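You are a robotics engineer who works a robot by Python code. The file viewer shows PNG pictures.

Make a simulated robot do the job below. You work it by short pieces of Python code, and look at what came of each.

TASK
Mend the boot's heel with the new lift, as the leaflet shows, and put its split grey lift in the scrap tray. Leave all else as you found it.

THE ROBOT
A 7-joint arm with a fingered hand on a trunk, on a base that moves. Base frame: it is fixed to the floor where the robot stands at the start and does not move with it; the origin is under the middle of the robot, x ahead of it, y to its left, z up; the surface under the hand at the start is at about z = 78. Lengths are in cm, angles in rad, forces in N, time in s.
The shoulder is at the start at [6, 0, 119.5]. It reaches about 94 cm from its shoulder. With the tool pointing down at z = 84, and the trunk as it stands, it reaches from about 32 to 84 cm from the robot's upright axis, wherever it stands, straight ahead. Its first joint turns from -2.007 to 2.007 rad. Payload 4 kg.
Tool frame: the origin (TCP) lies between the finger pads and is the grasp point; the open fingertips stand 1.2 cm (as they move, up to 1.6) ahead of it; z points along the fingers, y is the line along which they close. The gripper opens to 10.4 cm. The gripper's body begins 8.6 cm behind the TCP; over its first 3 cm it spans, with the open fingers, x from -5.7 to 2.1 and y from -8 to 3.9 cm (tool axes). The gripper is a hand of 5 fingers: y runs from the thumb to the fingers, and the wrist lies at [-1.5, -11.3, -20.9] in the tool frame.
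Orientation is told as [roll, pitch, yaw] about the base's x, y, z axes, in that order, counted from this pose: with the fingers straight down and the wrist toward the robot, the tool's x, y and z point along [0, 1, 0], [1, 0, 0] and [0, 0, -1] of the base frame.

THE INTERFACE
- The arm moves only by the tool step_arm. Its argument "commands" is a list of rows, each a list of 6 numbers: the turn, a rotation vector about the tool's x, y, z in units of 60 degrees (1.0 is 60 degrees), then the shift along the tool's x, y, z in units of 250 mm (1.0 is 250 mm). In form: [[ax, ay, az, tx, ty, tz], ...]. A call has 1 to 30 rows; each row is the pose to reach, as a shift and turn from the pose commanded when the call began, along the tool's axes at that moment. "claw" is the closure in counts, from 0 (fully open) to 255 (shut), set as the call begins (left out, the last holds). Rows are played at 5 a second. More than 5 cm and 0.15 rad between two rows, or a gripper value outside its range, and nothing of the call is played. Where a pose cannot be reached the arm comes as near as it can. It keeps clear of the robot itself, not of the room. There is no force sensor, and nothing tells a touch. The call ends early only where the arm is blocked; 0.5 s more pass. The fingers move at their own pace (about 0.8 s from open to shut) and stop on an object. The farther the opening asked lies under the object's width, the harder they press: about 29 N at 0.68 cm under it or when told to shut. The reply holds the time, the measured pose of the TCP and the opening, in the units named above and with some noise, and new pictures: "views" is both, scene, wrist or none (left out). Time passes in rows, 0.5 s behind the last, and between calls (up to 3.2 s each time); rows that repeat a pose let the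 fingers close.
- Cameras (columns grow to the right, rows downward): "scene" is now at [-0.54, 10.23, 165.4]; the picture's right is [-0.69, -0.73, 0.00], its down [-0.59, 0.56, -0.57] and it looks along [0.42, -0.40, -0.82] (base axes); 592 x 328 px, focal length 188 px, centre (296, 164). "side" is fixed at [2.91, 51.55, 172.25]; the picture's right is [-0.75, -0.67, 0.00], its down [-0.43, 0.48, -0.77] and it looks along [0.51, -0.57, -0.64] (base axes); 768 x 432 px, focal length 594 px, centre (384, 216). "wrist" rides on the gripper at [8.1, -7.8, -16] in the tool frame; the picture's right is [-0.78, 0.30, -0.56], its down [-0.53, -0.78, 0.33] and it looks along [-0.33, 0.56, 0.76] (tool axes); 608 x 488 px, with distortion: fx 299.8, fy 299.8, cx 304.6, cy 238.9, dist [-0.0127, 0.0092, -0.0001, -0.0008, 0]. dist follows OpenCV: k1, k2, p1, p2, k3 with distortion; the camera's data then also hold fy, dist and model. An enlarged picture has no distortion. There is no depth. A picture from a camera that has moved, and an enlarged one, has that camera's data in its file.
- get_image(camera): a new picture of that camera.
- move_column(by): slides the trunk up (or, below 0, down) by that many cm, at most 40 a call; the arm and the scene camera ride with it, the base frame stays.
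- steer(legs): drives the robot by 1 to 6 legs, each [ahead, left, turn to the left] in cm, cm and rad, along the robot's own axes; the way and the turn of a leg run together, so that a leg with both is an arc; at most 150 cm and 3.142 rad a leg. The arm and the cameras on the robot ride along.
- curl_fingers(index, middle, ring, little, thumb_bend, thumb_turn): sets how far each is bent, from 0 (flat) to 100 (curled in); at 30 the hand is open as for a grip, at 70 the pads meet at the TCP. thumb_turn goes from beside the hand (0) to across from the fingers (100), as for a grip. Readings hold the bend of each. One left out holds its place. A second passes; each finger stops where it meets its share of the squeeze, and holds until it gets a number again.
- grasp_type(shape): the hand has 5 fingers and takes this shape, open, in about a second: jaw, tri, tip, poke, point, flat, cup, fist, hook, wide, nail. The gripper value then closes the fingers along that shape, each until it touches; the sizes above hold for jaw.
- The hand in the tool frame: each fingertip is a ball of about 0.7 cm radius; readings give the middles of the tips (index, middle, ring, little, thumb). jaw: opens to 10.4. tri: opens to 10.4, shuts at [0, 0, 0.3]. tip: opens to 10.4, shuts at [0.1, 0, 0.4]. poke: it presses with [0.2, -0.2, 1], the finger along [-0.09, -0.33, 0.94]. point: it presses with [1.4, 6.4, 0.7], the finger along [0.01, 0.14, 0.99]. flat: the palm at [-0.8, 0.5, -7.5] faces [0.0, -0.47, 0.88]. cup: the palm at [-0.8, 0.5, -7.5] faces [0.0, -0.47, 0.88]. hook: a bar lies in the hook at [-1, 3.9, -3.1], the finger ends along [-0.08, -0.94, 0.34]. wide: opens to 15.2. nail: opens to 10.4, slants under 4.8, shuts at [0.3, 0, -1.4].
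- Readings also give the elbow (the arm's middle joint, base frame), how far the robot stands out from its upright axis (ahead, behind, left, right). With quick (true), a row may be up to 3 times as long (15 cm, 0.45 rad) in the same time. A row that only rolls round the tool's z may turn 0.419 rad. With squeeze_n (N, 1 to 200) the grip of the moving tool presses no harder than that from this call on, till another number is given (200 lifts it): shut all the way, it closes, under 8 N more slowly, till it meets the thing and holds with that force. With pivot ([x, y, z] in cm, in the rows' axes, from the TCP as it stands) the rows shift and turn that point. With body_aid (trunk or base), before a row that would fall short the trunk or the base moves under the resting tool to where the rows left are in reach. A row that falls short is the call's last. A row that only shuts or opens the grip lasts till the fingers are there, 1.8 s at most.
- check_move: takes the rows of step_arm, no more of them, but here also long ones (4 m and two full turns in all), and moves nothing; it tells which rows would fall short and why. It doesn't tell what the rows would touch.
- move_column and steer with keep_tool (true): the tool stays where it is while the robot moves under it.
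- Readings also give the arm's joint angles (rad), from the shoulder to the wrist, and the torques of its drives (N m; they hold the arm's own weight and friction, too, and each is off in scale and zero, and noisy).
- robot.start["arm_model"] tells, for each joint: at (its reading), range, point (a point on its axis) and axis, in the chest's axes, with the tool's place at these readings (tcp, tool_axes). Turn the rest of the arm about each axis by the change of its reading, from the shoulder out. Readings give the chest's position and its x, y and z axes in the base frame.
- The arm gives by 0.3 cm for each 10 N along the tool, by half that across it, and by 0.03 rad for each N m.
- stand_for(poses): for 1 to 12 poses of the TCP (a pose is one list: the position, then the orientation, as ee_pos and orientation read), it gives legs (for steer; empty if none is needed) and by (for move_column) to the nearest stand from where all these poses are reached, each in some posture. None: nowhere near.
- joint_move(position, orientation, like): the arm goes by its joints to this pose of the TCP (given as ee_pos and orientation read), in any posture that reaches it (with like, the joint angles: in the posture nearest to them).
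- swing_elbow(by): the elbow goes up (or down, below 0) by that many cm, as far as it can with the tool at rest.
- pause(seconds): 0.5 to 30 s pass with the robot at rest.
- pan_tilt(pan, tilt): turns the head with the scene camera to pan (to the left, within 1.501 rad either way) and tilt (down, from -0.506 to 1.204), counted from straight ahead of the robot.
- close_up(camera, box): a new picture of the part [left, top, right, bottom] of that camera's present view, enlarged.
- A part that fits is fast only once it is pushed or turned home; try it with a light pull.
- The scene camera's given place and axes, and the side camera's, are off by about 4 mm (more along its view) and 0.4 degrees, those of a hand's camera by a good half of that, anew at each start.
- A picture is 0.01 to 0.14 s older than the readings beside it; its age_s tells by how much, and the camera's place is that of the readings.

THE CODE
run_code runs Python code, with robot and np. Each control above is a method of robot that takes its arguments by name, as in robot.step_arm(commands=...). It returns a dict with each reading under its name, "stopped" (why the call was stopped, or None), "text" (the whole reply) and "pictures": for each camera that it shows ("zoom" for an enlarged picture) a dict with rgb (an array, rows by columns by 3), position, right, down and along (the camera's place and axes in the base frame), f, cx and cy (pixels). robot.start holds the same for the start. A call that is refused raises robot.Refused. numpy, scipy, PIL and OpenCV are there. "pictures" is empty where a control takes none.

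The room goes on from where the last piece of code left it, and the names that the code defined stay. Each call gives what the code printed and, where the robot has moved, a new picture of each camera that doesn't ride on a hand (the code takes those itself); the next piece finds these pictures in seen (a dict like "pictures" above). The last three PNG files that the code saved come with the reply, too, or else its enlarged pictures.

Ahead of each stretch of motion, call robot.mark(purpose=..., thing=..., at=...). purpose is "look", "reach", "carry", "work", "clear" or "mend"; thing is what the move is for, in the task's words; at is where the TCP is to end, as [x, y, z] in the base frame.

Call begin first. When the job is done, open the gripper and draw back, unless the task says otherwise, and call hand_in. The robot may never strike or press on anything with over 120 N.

Request:
begin()

```text
The code runs in /workdir/runs/start0.
clock: 0.0
ee_pos: [48.87, -25.99, 112.48]
orientation: [0.0, 0.001, 0.0]
opening: 10.36
shape: jaw
bend: [30.0, 30.0, 30.0, 30.0, 30.0, 97.0]
fingertips: [[0.67, 5.84, 0.33], [-1.12, 5.94, 0.36], [-2.74, 5.97, -0.02], [-4.31, 5.71, -1.88], [0.06, -5.93, 0.29]]
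joint angles: [0.656, 0.36, -0.075, 1.78, 0.784, 0.639, -1.278]
joint torques: [0.59, -8.71, 0.58, -7.36, 0.34, -0.23, 0.06]
elbow: [15.87, -7.48, 152.19]
trunk travel left (down, up): [-77.5, 21.5]
robot x, y, heading: [-0.15, -0.12, 0.001]
stands out: [56.6, 27.6, 27.6, 33.1]
chest position: [0.09, 0.0, 119.43]
chest axes: [[1.0, 0.0, -0.001], [0.0, 1.0, 0.0002], [0.001, -0.0002, 1.0]]
head pan, tilt: [-0.759, 0.958]
at 0 s; pictures: scene, side
```

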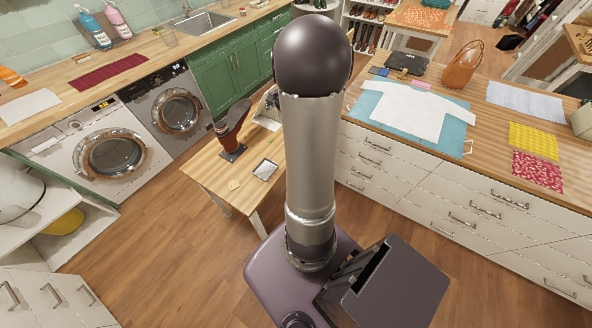

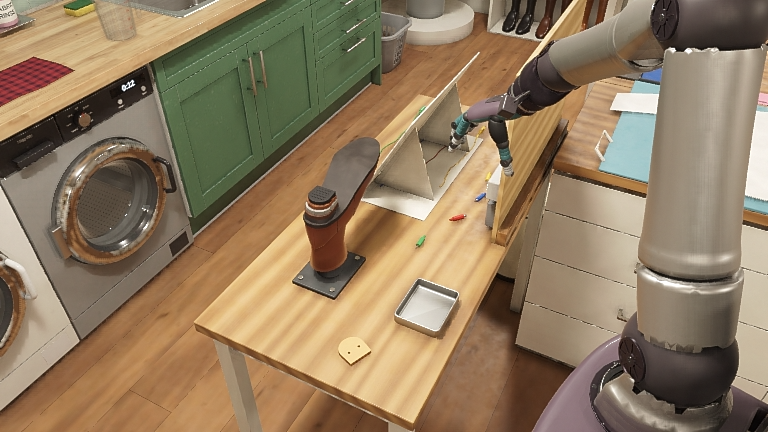

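```python
from PIL import Image
import json
print({k:v for k,v in robot.start.items() if k not in('pictures','text')})
def sv(p,name):
    Image.fromarray(np.asarray(p['rgb']).astype('uint8')).save(name)
def zoom(cam,box,name=None):
    r=robot.close_up(camera=cam,box=box); p=r['pictures']['zoom']
    if name: sv(p,name)
    return p
z1=zoom('side',[270,120,410,310],'a.png')
z2=zoom('side',[320,260,480,380],'b.png')
z3=zoom('side',[350,40,570,260],'c.png')
print({k:v for k,v in z1.items() if k!='rgb'}, z1['rgb'].shape)
```

```text
{'stopped': None, 'clock': 0.0, 'ee_pos': [48.87, -25.99, 112.48], 'orientation': [0.0, 0.001, 0.0], 'opening': 10.36, 'shape': 'jaw', 'bend': [30.0, 30.0, 30.0, 30.0, 30.0, 97.0], 'fingertips': [[0.67, 5.84, 0.33], [-1.12, 5.94, 0.36], [-2.74, 5.97, -0.02], [-4.31, 5.71, -1.88], [0.06, -5.93, 0.29]], 'joint angles': [0.656, 0.36, -0.075, 1.78, 0.784, 0.639, -1.278], 'joint torques': [0.59, -8.71, 0.58, -7.36, 0.34, -0.23, 0.06], 'elbow': [15.87, -7.48, 152.19], 'trunk travel left (down, up)': [-77.5, 21.5], 'robot x, y, heading': [-0.15, -0.12, 0.001], 'stands out': [56.6, 27.6, 27.6, 33.1], 'chest position': [0.09, 0.0, 119.43], 'chest axes': [[1.0, 0.0, -0.001], [0.0, 1.0, 0.0002], [0.001, -0.0002, 1.0]], 'head pan, tilt': [-0.759, 0.958], 'arm_model': {'at': [0.65572, 0.35954, -0.07575, 1.78006, 0.7833, 0.63844, -1.27758], 'range': [[-1.95477, 1.95477], [-0.31416, 2.70526], [-2.56563, 2.56563], [0.03491, 2.6529], [-2.86234, 2.86234], [-2.00713, 2.00713], [-3.00197, 3.00197]], 'point': [[5.89, 0.02, -9.98], [5.88, 0.02, 0.02], [8.79, -2.23, 9.85], [15.6, -7.48, 32.79], [22.56, -13.87, 26.78], [37.34, -27.46, 14.0], [41.56, -27.46, 8.41]], 'axis': [[0.001, -0.0002, -1.0], [0.6097, 0.7926, 0.0005], [0.2779, -0.2143, 0.9364], [0.6641, 0.7472,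 -0.0261], [0.6212, -0.5709, -0.5369], [0.7641, 0.2892, 0.5766], [0.6024, -0.0005, -0.7982]], 'slides': [False, False, False, False, False, False, False], 'tcp': [48.71, -25.97, -6.91], 'tool_axes': [[0.0002, 1.0, -0.0005], [1.0, -0.0002, 0.0008], [0.0008, -0.0005, -1.0]]}}
{'position': array([  2.91,  51.55, 172.25]), 'right': array([-0.7454, -0.6667,  0.    ]), 'down': array([-0.4262,  0.4765, -0.769 ]), 'along': array([ 0.5127, -0.5732, -0.6393]), 'f': 1349.3, 'cx': 484.0, 'cy': 218.3, 'age_s': 0.071} (432, 768, 3)
at 0 s; pictures: a.png, b.png, c.png
```

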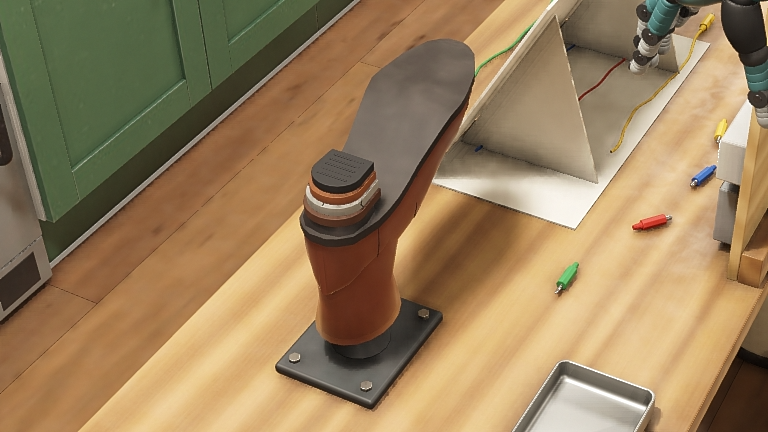

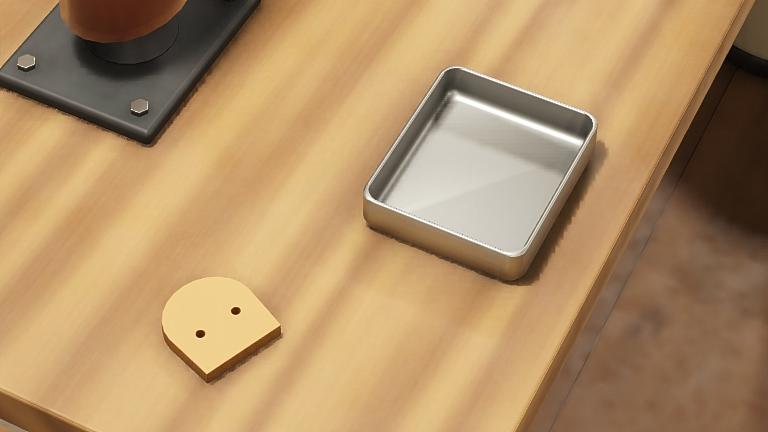

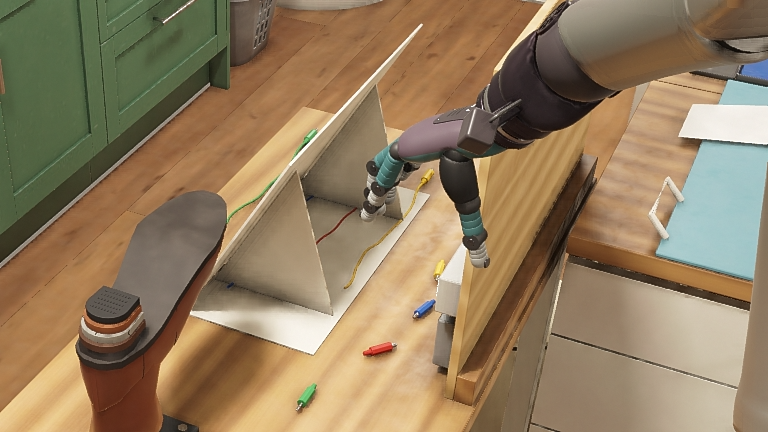

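```python
z1=zoom('side',[295,175,351,235],'a.png')
z2=zoom('scene',[170,70,310,230],'b.png')
r=robot.get_image(camera='wrist'); sv(r['pictures']['wrist'],'c.png'); print({k:v for k,v in r['pictures']['wrist'].items() if k!='rgb'})
```

```text
{'position': array([ 41.06, -17.9 , 128.48]), 'right': array([ 0.297 , -0.7766,  0.5556]), 'down': array([-0.7767, -0.535 , -0.3325]), 'along': array([ 0.5554, -0.3327, -0.7621]), 'f': 299.8, 'cx': 304.6, 'cy': 238.9, 'fy': 299.8, 'dist': array([-0.0127,  0.0092, -0.0001, -0.0008,  0.    ]), 'model': 'radial', 'age_s': 0.048}
at 0 s; pictures: a.png, b.png, c.png
```

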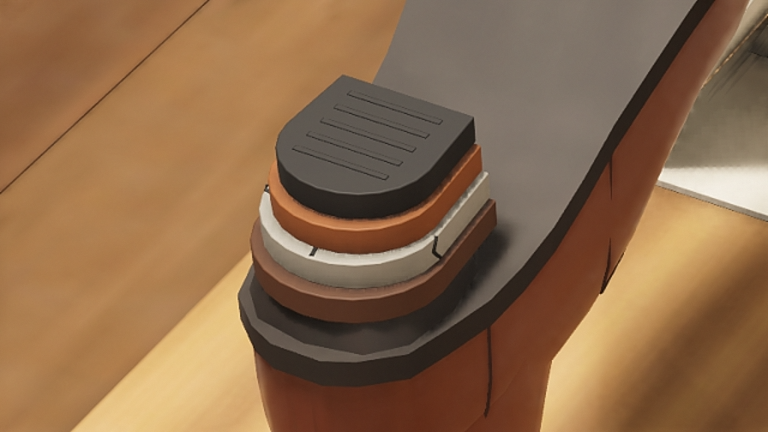

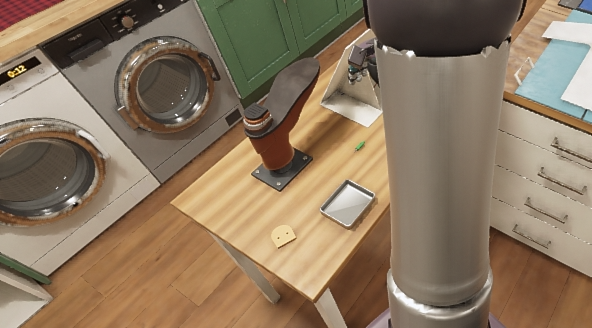

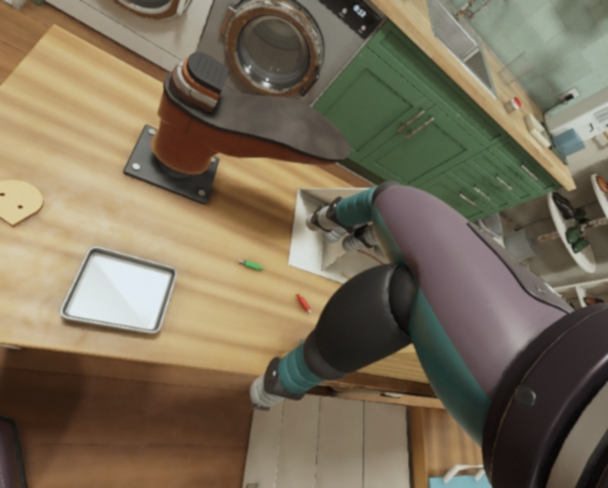

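```python
def ray(p,u,v):
    x=(u-p['cx'])/p['f']; y=(v-p['cy'])/p.get('fy',p['f'])
    if 'dist' in p and p['dist'] is not None:
        import cv2
        K=np.array([[p['f'],0,p['cx']],[0,p.get('fy',p['f']),p['cy']],[0,0,1]])
        q=cv2.undistortPoints(np.array([[[u,v]]],float),K,np.array(p['dist'],float))[0,0]; x,y=q
    d=np.array(p['along'])+x*np.array(p['right'])+y*np.array(p['down'])
    return np.array(p['position'],float),d/np.linalg.norm(d)
def onz(p,u,v,z):
    o,d=ray(p,u,v); return o+d*(z-o[2])/d[2]
def proj(p,P):
    q=np.array(P,float)-np.array(p['position']); zz=q@np.array(p['along'])
    x=q@np.array(p['right'])/zz; y=q@np.array(p['down'])/zz
    if 'dist' in p and p['dist'] is not None:
        k1,k2,p1,p2,k3=p['dist']; r2=x*x+y*y; s=1+k1*r2+k2*r2*r2+k3*r2**3
        x,y=x*s+2*p1*x*y+p2*(r2+2*x*x), y*s+p1*(r2+2*y*y)+2*p2*x*y
    return np.array([p['cx']+p['f']*x,p['cy']+p.get('fy',p['f'])*y])
def tri(*obs):
    A=np.zeros((3,3));b=np.zeros(3);R=[]
    for p,u,v in obs:
        o,d=ray(p,u,v);M=np.eye(3)-np.outer(d,d);A+=M;b+=M@o;R.append((o,M))
    P=np.linalg.solve(A,b); return P,[float(np.linalg.norm(M@(P-o))) for o,M in R]
S=robot.start['pictures']['side']; W0=r['pictures']['wrist']; C0=robot.start['pictures']['scene']
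np.set_printoptions(precision=2,suppress=True)
for n,(u,v) in dict(c1=(195,322),c2=(414,426),c3=(420,95),lift=(354,350),tray=(427,310),plate=(330,272),stand1=(424,220),stand2=(362,199),stand3=(483,139),board1=(497,243),board2=(568,125)).items(): print(n,onz(S,u,v,78))
print(tri((S,321,195),(W0,208,69)))
print(tri((S,354,350),(W0,14,201)))
print(tri((S,195,322),(W0,54,25)))
sv(S,'side0.png')
zoom('side',[440,0,640,260],'a.png');zoom('scene',[330,0,592,200],'b.png');zoom('scene',[0,0,260,150],'c.png')
```

```text
c1 [84.7  18.08 78.  ]
c2 [36.44  6.22 78.  ]
c3 [111.2  -87.29  78.  ]
lift [55.56  1.47 78.  ]
tray [ 51.35 -16.07  78.  ]
plate [ 74.45 -10.36  78.  ]
stand1 [ 70.12 -38.38  78.  ]
stand2 [ 87.28 -34.28  78.  ]
stand3 [ 80.41 -78.81  78.  ]
board1 [ 52.03 -43.28  78.  ]
board2 [  65.63 -102.64   78.  ]
(array([ 74.48,  -9.61, 100.33]), [0.18550549874915223, 0.18550549874915948])
(array([55.56,  1.58, 78.19]), [0.09393541139159389, 0.0939354113915981])
(array([85.19, 17.92, 77.63]), [0.1308800546963124, 0.13088005469630878])
at 0 s; pictures: a.png, b.png, c.png
```

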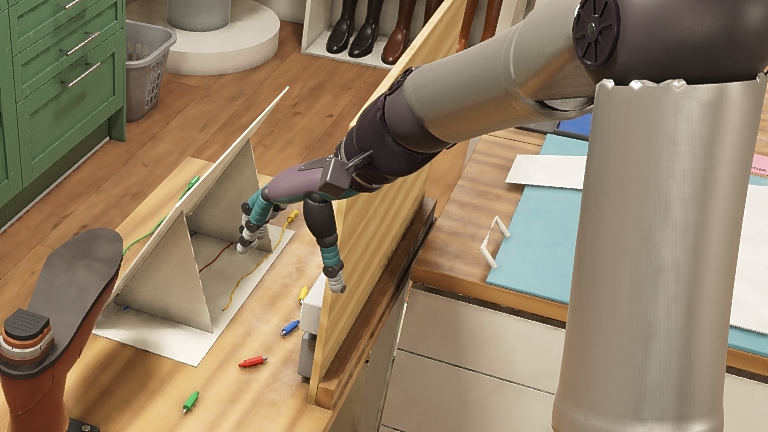

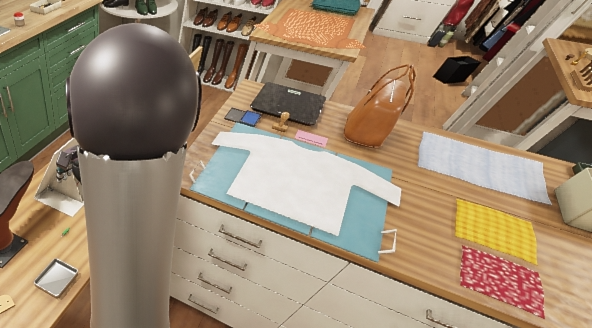

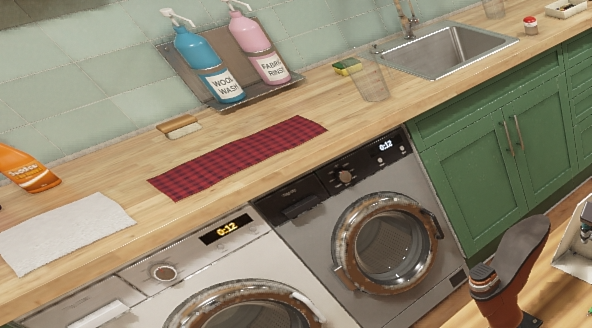

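```python
za=zoom('side',[350,45,500,225],'a.png');zb=zoom('side',[460,140,540,250],'b.png');zc=zoom('wrist',[270,160,420,310],'c.png')
for n,(u,v) in dict(wm1=(80,345),wm2=(193,243),cab=(380,82),dr1=(517,345),dr2=(600,385)).items(): print(n,onz(S,u,v,0))
```

```text
wm1 [174.18  24.18   0.  ]
wm2 [190.21 -34.53   0.  ]
cab [ 230.01 -198.6     0.  ]
dr1 [ 56.95 -80.67   0.  ]
dr2 [ 27.   -84.95   0.  ]
at 0 s; pictures: a.png, b.png, c.png
```

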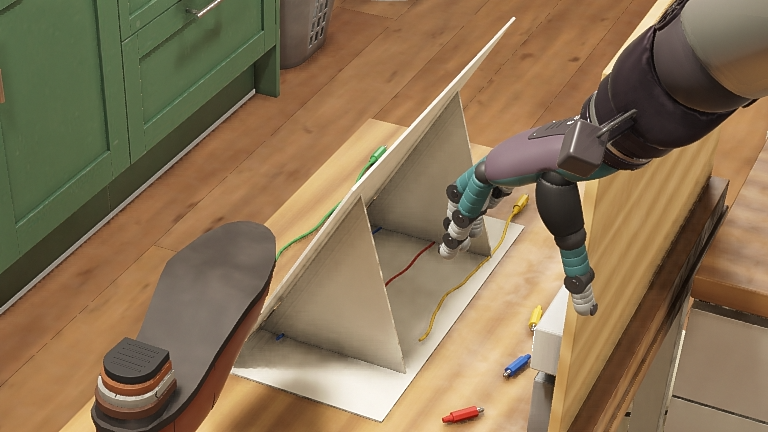

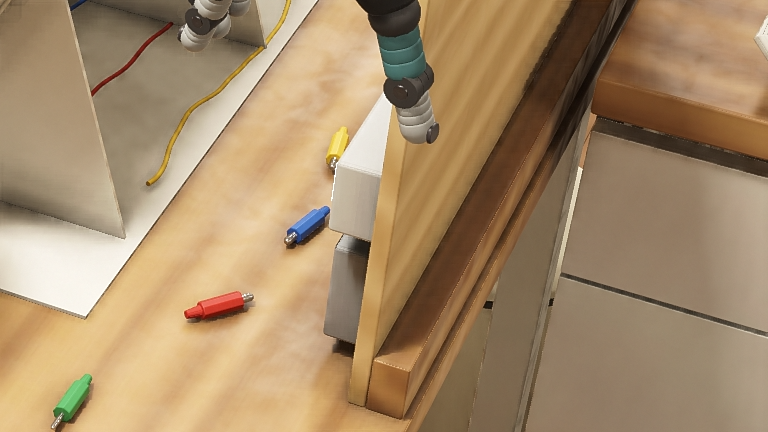

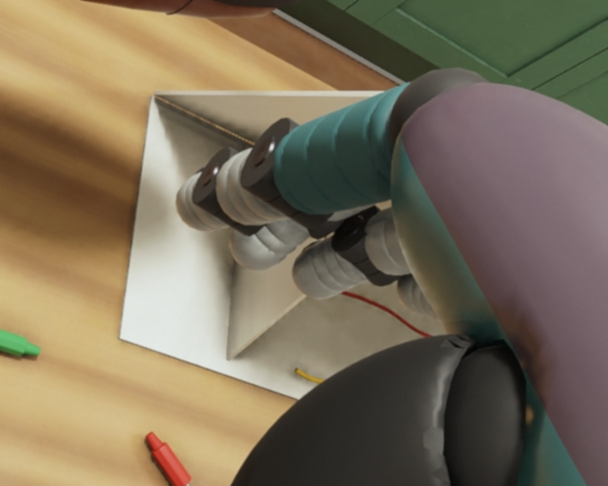

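```python
def onplane(p,u,v,P0,n):
    o,d=ray(p,u,v); return o+d*((np.array(P0)-o)@n)/(d@n)
A=onz(za,232,372,78.1);B=onz(za,381,421,78.1);C=onz(za,524,226,78.1)
print(A,B,C)
L=(C-B)/np.linalg.norm(C-B); print(L, np.linalg.norm(C-B),np.linalg.norm(A-B))
g1=onz(za,405,372,78.2); g2=onz(za,491,257,78.2)
print(g1,g2)
print('apex',onplane(za,362,197,g1,L),onplane(za,458,92,g2,L),'top far',onplane(za,514,19,C,L),'top near',onplane(za,353,188,B,L))
print('foot',onplane(za,262,328,g1,L))
# boot
print('toe',tri((S,368,138),(W0,349,148)))
print('board top',onplane(S,515,100,onz(S,492,240,78),np.array([0.971,0.238,0])),onplane(S,578,0,onz(S,492,240,78),np.array([0.971,0.238,0])))
```

```text
[ 86.96 -33.83  78.1 ] [ 70.   -38.12  78.1 ] [ 80.2  -78.66  78.1 ]
[ 0.24 -0.97  0.  ] 41.812299592970525 17.502524456455607
[ 73.11 -46.05  78.2 ] [ 79.15 -70.25  78.2 ]
apex [ 78.76 -44.63  98.16] [ 84.86 -68.81  98.27] top far [ 84.2  -77.66 104.07] top near [ 73.94 -37.12 104.46]
foot [ 89.94 -41.82  78.08]
toe (array([ 82.67, -32.11,  99.51]), [0.1277646870512052, 0.12776468705118335])
board top [ 53.7  -44.21 114.69] [ 64.63 -88.8  119.95]
at 0 s; pictures: none, as the robot has not moved
```

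```python
from scipy.spatial.transform import Rotation as Rot
from scipy.optimize import least_squares, minimize
import cv2
R0=np.array([[0,1,0],[1,0,0],[0,0,-1.]]).T
def Rof(o): return Rot.from_euler('xyz',o).as_matrix()@R0
def oof(R): return Rot.from_matrix(R@R0.T).as_euler('xyz')
AM=robot.start['arm_model']
q0=np.array(AM['at']);QR=np.array(AM['range']);PT=np.array(AM['point']);AX=np.array(AM['axis']);AX/=np.linalg.norm(AX,axis=1)[:,None]
TA=np.array(AM['tool_axes']).T
chest=np.array([0.09,0,119.43])
def fk(q,ch=None):
    ch=chest if ch is None else ch
    R=np.eye(3);t=np.zeros(3);pts=[]
    for i in range(7):
        pts.append(R@PT[i]+t+ch)
        Ri=Rot.from_rotvec(AX[i]*(q[i]-q0[i])).as_matrix()
        t=t+R@(PT[i]-Ri@PT[i]);R=R@Ri
    return R@np.array(AM['tcp'])+t+ch,R@TA,pts
def ik(P,R,qi,ch=None):
    def f(q):
        p,Rq,_=fk(q,ch)
        return np.r_[p-P,20*Rot.from_matrix(Rq@R.T).as_rotvec(),0.02*(q-qi)]
    s=least_squares(f,np.clip(qi,QR[:,0]+.03,QR[:,1]-.03),bounds=(QR[:,0]+.02,QR[:,1]-.02)); return s.x,np.linalg.norm(s.fun[:6])
Rs=Rof(robot.start['orientation']);Ps=np.array(robot.start['ee_pos'])
camT=Rs.T@(W0['position']-Ps); camR=Rs.T@np.array([W0['right'],W0['down'],W0['along']]).T
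print(camT,camR)
def wcam(P,R):
    M=R@camR; return dict(position=P+R@camT,right=M[:,0],down=M[:,1],along=M[:,2],f=299.8,cx=304.6,cy=238.9)
card=np.array([[87.6,-33.7,78.2],[97.8,-74.3,78.2],[84.2,-77.66,104.2],[73.95,-37.1,104.3]])
nrm=np.array([0.856,0.212,0.47])
for P,o in [((76,-22,114),(0,0,-1.22)),((74,-28,116),(0,0,-1.57)),((74,-28,116),(0,0,-1.9)),((70,-30,118),(0,0,-2.1)),((74.5,-12,110),(0,0,-1.22)),((74.5,-12,110),(0,0,-1.7))]:
    P=np.array(P,float);R=Rof(o);q,e=ik(P,R,q0);c=wcam(P,R);d=c['position']-card.mean(0)
    print(P,o,'err',round(e,2),q,'cam',c['position'],'cos',round(d@nrm/np.linalg.norm(d),2),[proj(c,k).round() for k in card])
zl=z2=zoom('side',[322,326,386,372],'a.png')
```

```text
[  8.09  -7.83 -15.99] [[-0.78 -0.54 -0.33]
 [ 0.3  -0.78  0.56]
 [-0.56  0.33  0.76]]
[ 76. -22. 114.] (0, 0, -1.22) err 0.0 [ 0.34  1.12  0.62  0.53  1.98 -1.35 -1.89] cam [ 80.91 -11.87 129.99] cos 0.4 [array([184., 240.]), array([284., 123.]), array([400.,  93.]), array([336., 240.])]
[ 74. -28. 116.] (0, 0, -1.57) err 0.52 [ 0.22  1.3  -0.81  0.05  0.18  1.58  1.22] cam [ 82.08 -20.17 131.99] cos 0.43 [array([111., 268.]), array([186.,  91.]), array([305.,  30.]), array([268., 243.])]
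[ 74. -28. 116.] (0, 0, -1.9) err 2.83 [ 0.25  1.31  0.81  0.05  1.68 -1.71 -1.6 ] cam [ 84.19 -23.21 131.99] cos 0.47 [array([ 82., 291.]), array([91., 67.]), array([210., -35.]), array([244., 232.])]
[ 70. -30. 118.] (0, 0, -2.1) err 2.5 [ 0.29  1.28  0.78  0.05  1.7  -1.84 -1.49] cam [ 80.93 -27.33 133.99] cos 0.42 [array([ 29., 328.]), array([-18.,  70.]), array([ 91., -70.]), array([182., 251.])]
[ 74.5 -12.  110. ] (0, 0, -1.22) err 0.0 [ 0.23  1.03  0.51  0.81  2.05 -1.29 -1.62] cam [ 79.41  -1.87 125.99] cos 0.34 [array([227., 197.]), array([310.,  98.]), array([427.,  63.]), array([385., 180.])]
[ 74.5 -12.  110. ] (0, 0, -1.7) err 0.0 [ 0.09  1.31  0.67  0.25  1.85 -1.74 -1.45] cam [ 83.53  -5.28 125.99] cos 0.41 [array([156., 180.]), array([192.,  20.]), array([312., -64.]), array([320., 113.])]
at 0 s; pictures: a.png
```

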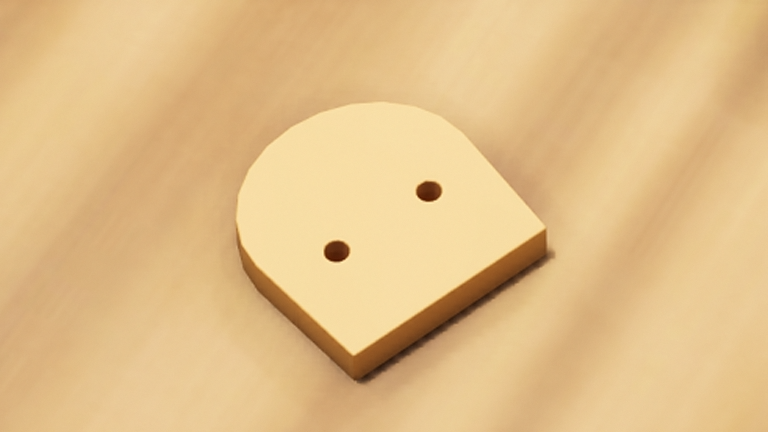

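```python
from scipy import ndimage as ndi
m=np.zeros((488,608),np.uint8)
cv2.fillPoly(m,[np.array([(245,410),(265,355),(310,325),(345,275),(305,225),(330,195),(385,178),(470,210),(608,310),(608,488),(470,488),(420,370),(300,405)])],1)
m[0,:]=m[-1,:]=1;m[:,0]=m[:,-1]=1
PAD=400; mm=np.pad(m,PAD,constant_values=1)
SD=ndi.distance_transform_edt(1-mm)-ndi.distance_transform_edt(mm)
def free(uv): return ndi.map_coordinates(SD,[[np.clip(uv[1]+PAD,0,1286)],[np.clip(uv[0]+PAD,0,1406)]],order=1)[0]
cpts=[card[0]*(1-a)*(1-b)+card[1]*a*(1-b)+card[2]*a*b+card[3]*(1-a)*b for a in(0,.5,1) for b in (0,.5,1)]
def cost(q,w):
    P,R,pts=fk(q);c=wcam(P,R);d=c['position']-card.mean(0);cs=d@nrm/np.linalg.norm(d)
    J=w*np.sum((q-q0)**2*np.array([1,1,1,1,.5,.5,.3]))-3*cs
    for k in cpts: J+=0.002*max(0,15-free(proj(c,k)))**2
    J+=max(0,114-P[2])**2*0.1+max(0,0.45-q[3])**2*50
    return J
rng=np.random.default_rng(0)
for w in (0.1,0.3):
  for t in range(3):
    s=minimize(cost,q0+rng.normal(0,.3,7)*(t>0),args=(w,),bounds=[(a+.15,b-.15) for a,b in QR],method='L-BFGS-B')
    P,R,pts=fk(s.x);c=wcam(P,R);d=c['position']-card.mean(0)
    print(w,round(s.fun,2),s.x,P,oof(R),'cam',c['position'],'cos',round(d@nrm/np.linalg.norm(d),2),[proj(c,k).round() for k in card],'heel',proj(c,[74.5,-9.6,100]))
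```

```text
0.1 -0.82 [0.17 1.11 0.39 0.54 1.71 1.11 0.91] [ 81.57  13.06 146.47] [2.75 0.46 0.72] cam [ 81.46  -5.19 139.46] cos 0.42 [array([ 15., 472.]), array([213., 404.]), array([281., 317.]), array([136., 309.])] heel [-355.51  444.93]
0.1 -0.54 [ 0.12  0.47 -0.15  0.82  0.18  0.79 -0.  ] [ 73.43 -10.12 146.38] [ 0.12 -0.42 -0.24] cam [ 61.33  -0.79 158.58] cos 0.25 [array([227., 435.]), array([345., 408.]), array([427., 426.]), array([301., 474.])] heel [123.74 476.2 ]
0.1 -0.6 [ 0.11  0.82 -0.29  0.56  0.13  0.81 -0.4 ] [ 80.63 -17.65 134.33] [-0.42 -0.24  0.07] cam [ 69.39  -4.46 143.38] cos 0.28 [array([ 87., 371.]), array([234., 395.]), array([315., 457.]), array([161., 473.])] heel [-125.16  383.37]
0.3 -0.12 [0.21 0.84 0.49 1.07 1.82 1.1  0.48] [ 72.64  20.64 146.52] [2.6  0.41 0.67] cam [ 73.33   1.91 140.92] cos 0.32 [array([ 15., 472.]), array([192., 410.]), array([266., 336.]), array([148., 336.])] heel [-215.5   465.32]
0.3 -0.09 [ 0.31  0.74 -0.32  0.97  0.27  0.89  0.48] [ 68.93 -28.17 120.37] [ 0.31  0.15 -0.95] cam [ 68.26 -22.27 139.01] cos 0.24 [array([226., 244.]), array([344., 145.]), array([449., 106.]), array([306., 249.])] heel [ 79.66 379.07]
0.3 -0.13 [ 0.34  0.76  0.17  1.25  1.87 -0.68 -0.94] [ 73.77 -25.88 115.3 ] [ 0.54 -0.18 -1.45] cam [ 71.18 -15.14 131.44] cos 0.25 [array([222., 348.]), array([275., 205.]), array([346., 124.]), array([326., 275.])] heel [159.49 616.03]
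at 0 s; pictures: none, as the robot has not moved
```

```python
from scipy.spatial.transform import Slerp
CP=Ps.copy();CR=Rs.copy()   # commanded pose
last=robot.start
def rows_for(poses):
    return [list(Rot.from_matrix(CR.T@R).as_rotvec()/(np.pi/3))+list(CR.T@(np.array(P)-CP)/25.) for P,R in poses]
def path(wps,v=3.5,w=0.12,ease=True,smooth=0,start=None):
    """waypoints (P,R) -> evenly timed poses; v cm/row, w rad/row"""
    P0,Rr=(CP,CR) if start is None else start
    Pl=[np.array(P0,float)]+[np.array(p,float) for p,_ in wps];Rl=[Rr]+[R for _,R in wps]
    T=[0]
    for i in range(1,len(Pl)):
        T.append(T[-1]+max(np.linalg.norm(Pl[i]-Pl[i-1])/v,Rot.from_matrix(Rl[i-1].T@Rl[i]).magnitude()/w,1e-3))
    T=np.array(T);sl=Slerp(T,Rot.from_matrix(np.array(Rl)));Pl=np.array(Pl)
    n=int(np.ceil(T[-1]))+(2 if ease and T[-1]>2 else 0); n=max(n,1)
    sp=np.ones(n)
    if ease and n>4: sp[0]=sp[-1]=0.35;sp[1]=sp[-2]=0.75
    ts=np.cumsum(sp)/sp.sum()*T[-1]; ts[-1]=T[-1]
    PP=np.array([[np.interp(t,T,Pl[:,k]) for k in range(3)] for t in ts])
    for _ in range(smooth):
        E=np.vstack([Pl[0],PP]); PP[:-1]=0.25*E[:-2]+0.5*E[1:-1]+0.25*E[2:]
    return [(PP[i],sl(min(ts[i],T[-1])).as_matrix()) for i in range(n)]
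def show(r):
    print('t',r.get('clock'),'stopped',r['stopped'],'pos',r['ee_pos'],'ori',r['orientation'],'open',r['opening'],'| cmd',CP,oof(CR).round(3))
def play(poses,**kw):
    global CP,CR,last
    for i in range(0,len(poses),30):
        ch=poses[i:i+30]
        r=robot.step_arm(commands=[[float(x) for x in row] for row in rows_for(ch)],**kw); last=r
        CP,CR=np.array(ch[-1][0],float),ch[-1][1]
        show(r)
        if r['stopped']: print(r['text']); break
    return r
def chk(poses):
    r=robot.check_move(commands=[[float(x) for x in row] for row in rows_for(poses)]); print(r['text']); return r
for P,o in [((76,-21,114),(0,0,-1.35)),((77,-23,113),(0.15,0,-1.35)),((77,-22,113),(0.0,-0.15,-1.35)),((76,-22,113),(0.15,0,-1.5))]:
    P=np.array(P,float);R=Rof(o);c=wcam(P,R);d=c['position']-card.mean(0)
    q=q0.copy();ps=path([(P,R)])
    for p_,R_ in ps: q,e=ik(p_,R_,q)
    print(P,o,'err',round(e,2),q,'cam',c['position'],'cos',round(d@nrm/np.linalg.norm(d),2),[proj(c,k).round() for k in card],min(free(proj(c,k)) for k in cpts),'heel',proj(c,[74.5,-9.6,100]))
    chk(ps)
```

```text
[ 76. -21. 114.] (0, 0, -1.35) err 0.0 [-0.02  1.23 -1.    0.39  0.36  1.35  1.07] cam [ 82.18 -11.59 129.99] cos 0.41 [array([175., 235.]), array([261., 104.]), array([378.,  63.]), array([330., 222.])] -17.878442851379734 heel [145.89 453.49]
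every row is in reach
fingertips at the last pose, as now bent (base frame): [[77.8, -26.5, 113.8], [76.2, -27.0, 113.7], [74.5, -27.4, 114.1], [73.0, -27.5, 116.0], [74.7, -15.3, 113.9]]
[ 77. -23. 113.] (0.15, 0, -1.35) err 0.0 [-0.06  1.19 -1.03  0.6   0.46  1.11  1.06] cam [ 80.76 -14.14 130.02] cos 0.4 [array([200., 262.]), array([277., 124.]), array([389.,  68.]), array([348., 238.])] -25.711624186748573 heel [162.94 501.44]
every row is in reach
fingertips at the last pose, as now bent (base frame): [[78.8, -28.5, 112.9], [77.2, -29.0, 112.5], [75.5, -29.4, 112.6], [73.8, -29.6, 114.3], [75.7, -17.2, 112.9]]
[ 77. -22. 113.] (0.0, -0.15, -1.35) err 0.0 [-0.09  1.29 -1.17  0.46  0.4   1.25  1.1 ] cam [ 82.68 -10.35 127.64] cos 0.41 [array([157., 270.]), array([241., 139.]), array([353.,  99.]), array([324., 245.])] -3.0661526909921966 heel [136.86 521.11]
every row is in reach
fingertips at the last pose, as now bent (base frame): [[78.8, -27.5, 113.6], [77.2, -28.0, 113.5], [75.5, -28.3, 113.9], [73.9, -28.2, 115.8], [75.7, -16.3, 112.0]]
[ 76. -22. 113.] (0.15, 0, -1.5) err 0.0 [-0.09  1.22 -1.09  0.58  0.45  1.22  1.22] cam [ 81.04 -13.8  130.02] cos 0.4 [array([184., 256.]), array([244., 106.]), array([352.,  35.]), array([330., 214.])] -12.787054485102967 heel [185.28 486.67]
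every row is in reach
fingertips at the last pose, as now bent (base frame): [[77.0, -27.8, 112.9], [75.3, -28.0, 112.5], [73.6, -28.1, 112.6], [71.8, -28.0, 114.3], [75.6, -16.1, 112.9]]
at 0 s; pictures: scene, side
```

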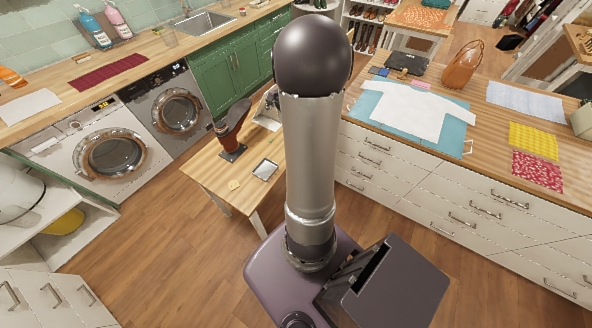

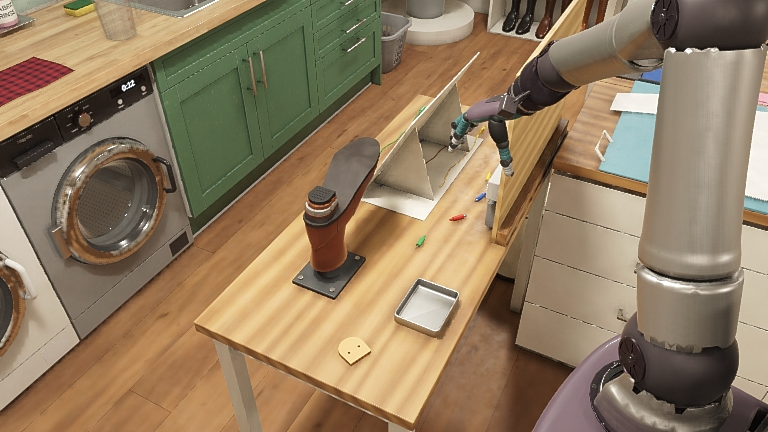

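```python
P=np.array([77,-20.,114]);R=Rof((0.05,-0.12,-1.42));c=wcam(P,R)
print([proj(c,k).round() for k in card],min(free(proj(c,k)) for k in cpts))
ps=path([(P,R)],v=3.5,w=0.12)
rr=chk(ps)
if 'every row is in reach' in rr['text']:
    robot.mark(purpose='look',thing='leaflet',at=[float(x) for x in P])
    r=play(ps,views='wrist'); W1=r['pictures']['wrist']; sv(W1,'a.png'); print(r['text'])
```

```text
[array([170., 264.]), array([240., 130.]), array([347.,  82.]), array([326., 230.])] -13.677329923627587
every row is in reach
fingertips at the last pose, as now bent (base frame): [[78.4, -25.6, 114.5], [76.8, -26.0, 114.3], [75.1, -26.2, 114.6], [73.4, -26.1, 116.4], [76.1, -14.2, 113.2]]
t 4.2 stopped None pos [77.06, -20.02, 114.07] ori [0.049, -0.123, -1.418] open 10.36 | cmd [ 77. -20. 114.] [ 0.05 -0.12 -1.42]
clock: 4.2
ee_pos: [77.06, -20.02, 114.07]
orientation: [0.049, -0.123, -1.418]
opening: 10.36
shape: jaw
bend: [30.0, 30.0, 30.0, 30.0, 30.0, 97.0]
fingertips: [[0.67, 5.84, 0.33], [-1.12, 5.94, 0.36], [-2.74, 5.97, -0.02], [-4.31, 5.71, -1.88], [0.06, -5.93, 0.29]]
joint angles: [-0.126, 1.25, -1.121, 0.496, 0.349, 1.274, 1.192]
joint torques: [-0.33, -16.42, -3.72, -4.42, -1.04, -0.38, -0.01]
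elbow: [38.85, 4.09, 130.67]
joints allow a turn about the tool's z of: [0.175, -2.094]
trunk travel left (down, up): [-77.5, 21.5]
robot x, y, heading: [-0.15, -0.12, 0.001]
stands out: [79.4, 27.6, 27.6, 27.6]
chest position: [0.27, 0.09, 119.45]
chest axes: [[1.0, 0.0, -0.0024], [0.0, 1.0, -0.0005], [0.0024, 0.0005, 1.0]]
head pan, tilt: [-0.759, 0.958]
at 4 s; pictures: scene, side, a.png
```

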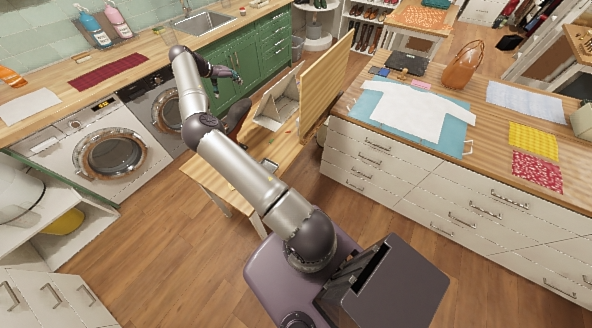

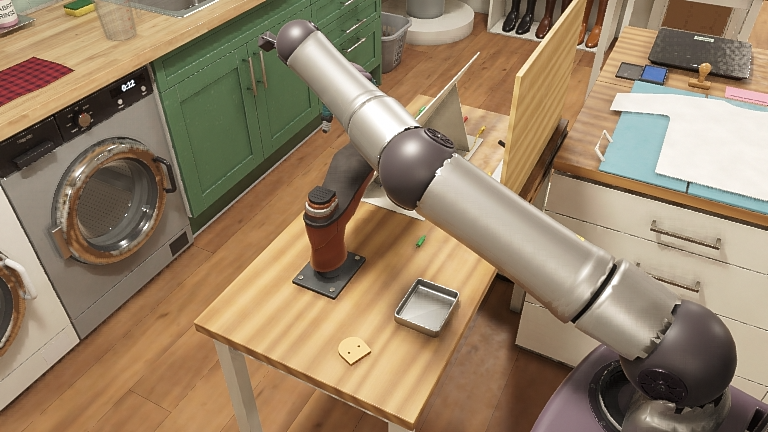

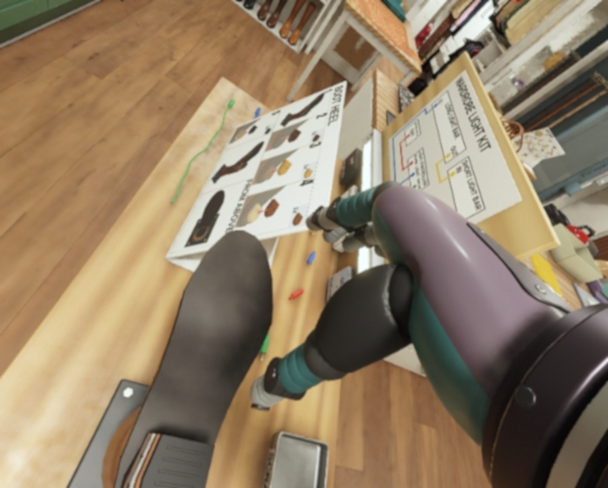

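```python
cs=np.array([[167,259],[252,119],[347,82],[322,229]],np.float32)  # bl(near bottom), far bottom, far top, near top
# mosaic from 6x zooms
Wd,Hd=1680,1188
dst=np.array([[Wd,Hd],[0,Hd],[0,0],[Wd,0]],np.float32)
def toz(p,uv):
    o,d=ray(W1,*uv); return proj(p,o+d*50)
out=np.zeros((Hd,Wd,3));wt=np.zeros((Hd,Wd))
for box in [[160,190,262,272],[230,170,332,252],[190,130,292,212],[250,130,352,212],[255,72,357,154],[205,95,307,177]]:
    p=zoom('wrist',box)
    src=np.array([toz(p,k) for k in cs],np.float32)
    H=cv2.getPerspectiveTransform(src,dst)
    im=cv2.warpPerspective(np.asarray(p['rgb']),H,(Wd,Hd),flags=cv2.INTER_CUBIC)
    w=np.zeros(p['rgb'].shape[:2],np.uint8);w[2:-2,2:-2]=1;w=ndi.distance_transform_edt(w)**3
    w=cv2.warpPerspective(w.astype(np.float32),H,(Wd,Hd))
    out+=im*w[...,None];wt+=w
leaf=(out/np.maximum(wt,1e-6)[...,None]).clip(0,255).astype('uint8');Image.fromarray(leaf).save('a.png')
zz=zoom('wrist',[160,75,360,270],'b.png')
```

```text
at 4 s; pictures: a.png, b.png
```

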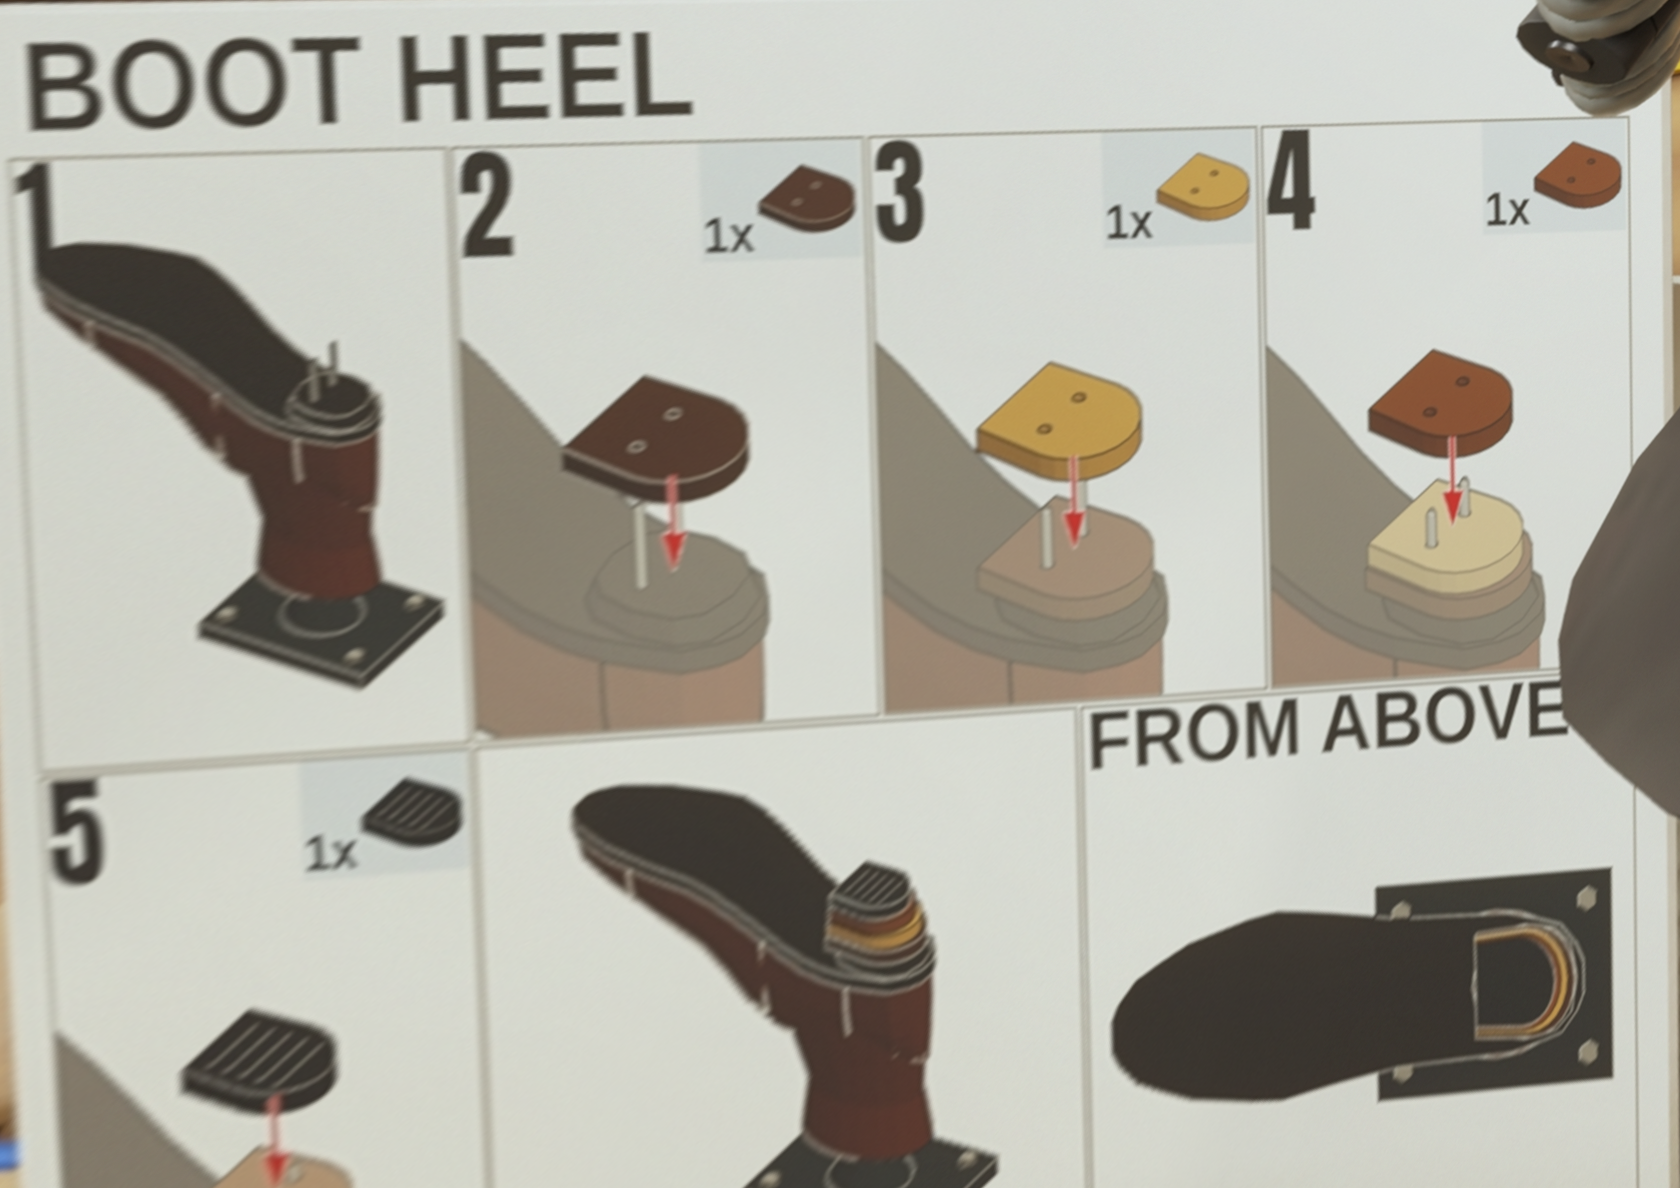

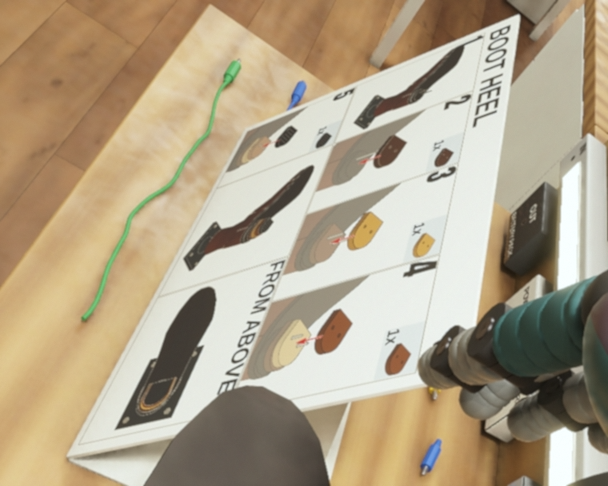

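```python
p=zoom('wrist',[160,110,290,270])
def zz2(uv): 
    o,d=ray(zz,*uv); return proj(p,o+d*50)
src=np.array([zz2(k) for k in [(67,457),(244,129),(519,14),(462,380)]],np.float32)
H=cv2.getPerspectiveTransform(src,np.array([[1400,990],[0,990],[0,0],[1400,0]],np.float32))
Image.fromarray(cv2.warpPerspective(np.asarray(p['rgb']),H,(1400,1020),flags=cv2.INTER_CUBIC)[450:]).save('a.png')
zw1=zoom('wrist',[112,406,214,488],'b.png')
zs1=zoom('side',[257,168,385,240],'c.png')
print({k:v for k,v in zs1.items() if k!='rgb'},{k:v for k,v in zw1.items() if k!='rgb'})
```

```text
{'position': array([  2.91,  51.55, 172.25]), 'right': array([-0.75, -0.67,  0.  ]), 'down': array([-0.43,  0.48, -0.77]), 'along': array([ 0.51, -0.57, -0.64]), 'f': 3560.7, 'cx': 762.0, 'cy': 288.0, 'age_s': 0.113} {'position': array([ 82.77,  -9.3 , 129.44]), 'right': array([-0.76, -0.35,  0.55]), 'down': array([-0.62,  0.64, -0.45]), 'along': array([-0.2 , -0.69, -0.7 ]), 'f': 1768.2, 'cx': 1141.1, 'cy': -989.0, 'age_s': 0.024}
at 4 s; pictures: a.png, b.png, c.png
```

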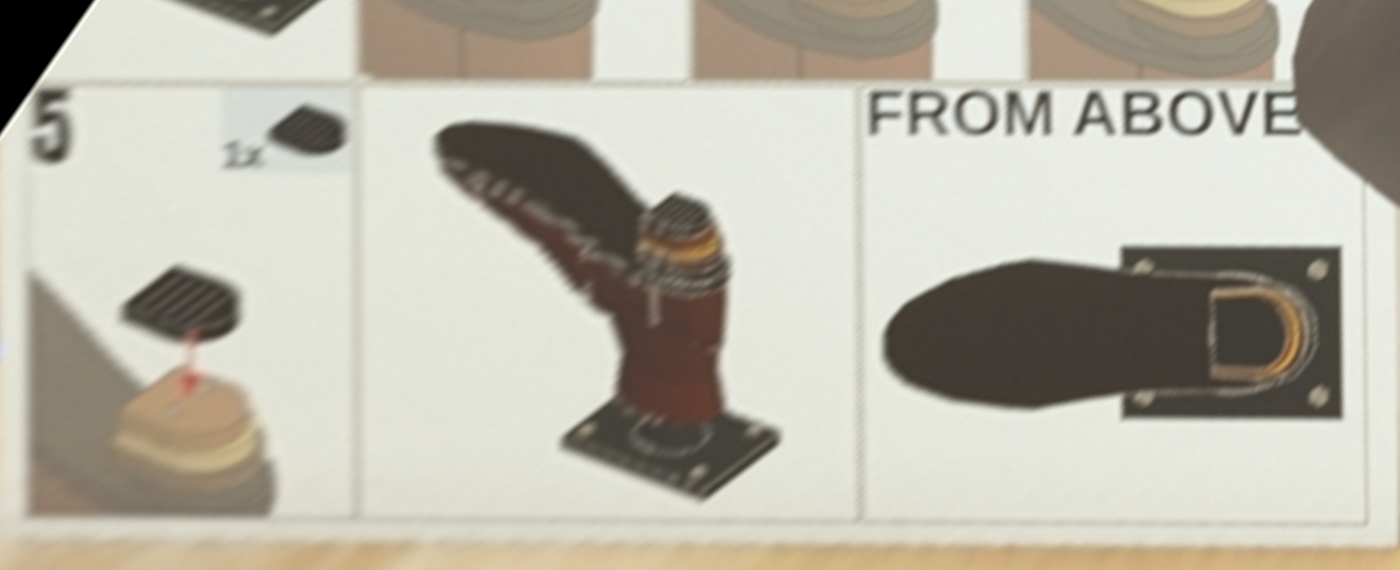

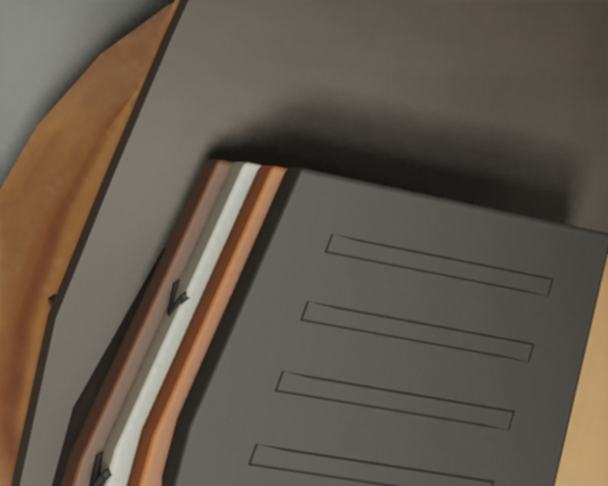

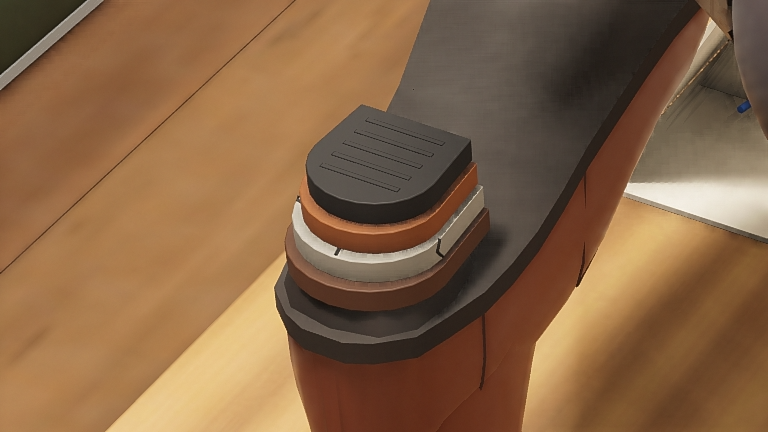

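```python
from PIL import ImageDraw
def crop(p,box,k,name,pts=None,lines=None,gain=1.0):
    a=np.asarray(p['rgb']).astype(float)
    if gain!=1: a=255*(a/255)**(1/gain)
    im=Image.fromarray(a.clip(0,255).astype('uint8')).crop(box); im=im.resize((im.width*k,im.height*k),Image.BICUBIC);d=ImageDraw.Draw(im)
    T=lambda u,v:((u-box[0]+.5)*k,(v-box[1]+.5)*k)
    st=20 if k>=3 else 50
    for u in range((box[0]//st+1)*st,box[2],st): d.line([(T(u,0)[0],0),(T(u,0)[0],8)],fill='cyan');d.text((T(u,0)[0]-8,9),str(u),fill='cyan')
    for v in range((box[1]//st+1)*st,box[3],st): d.line([(0,T(0,v)[1]),(8,T(0,v)[1])],fill='cyan');d.text((10,T(0,v)[1]-5),str(v),fill='cyan')
    for ln in lines or []: d.line([T(*proj(p,X)) for X in ln],fill='lime',width=1)
    for X in pts or []:
        u,v=T(*proj(p,X));d.ellipse([u-3,v-3,u+3,v+3],outline='red')
    im.save(name)
crop(zs1,(270,90,510,330),5,'a.png',gain=1.5)
for a,b in [((362,104),(301,170)),((471,139),(608,233)),((365,121),(330,243)),((444,144),(550,288)),((354,132),(304,311)),((433,156),(531,352)),((343,143),(279,382)),((421,167),(513,420))]:
    print(tri((zs1,*a),(zw1,*b)))
for k in [(354,355),(546,228),(337,251),(429,191)]: print(onz(zl,*k,79))
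print(onz(zl,356,380,78),onz(zl,547,253,78))
```

```text
(array([ 77.21, -11.51, 100.16]), [0.1854948245972647, 0.18549482459727637])
(array([ 73.04, -12.58, 100.21]), [0.20432771580942688, 0.2043277158094364])
(array([ 76.41, -10.97, 100.17]), [0.24191794728232155, 0.24191794728233168])
(array([ 73.45, -11.73, 100.27]), [0.20272390430476186, 0.2027239043047751])
(array([ 76.24, -10.28, 100.17]), [0.22192910103879676, 0.22192910103879618])
(array([ 73.28, -11.05, 100.24]), [0.20371701984006604, 0.20371701984006557])
(array([ 76.05,  -9.59, 100.19]), [0.20986749115717535, 0.20986749115718423])
(array([ 73.1 , -10.35, 100.28]), [0.21810668938508732, 0.2181066893850858])
[53.22  4.72 79.  ]
[52.47 -0.17 79.  ]
[55.27  3.11 79.  ]
[54.92  0.75 79.  ]
[53.3   4.63 78.  ] [52.56 -0.27 78.  ]
at 4 s; pictures: a.png
```

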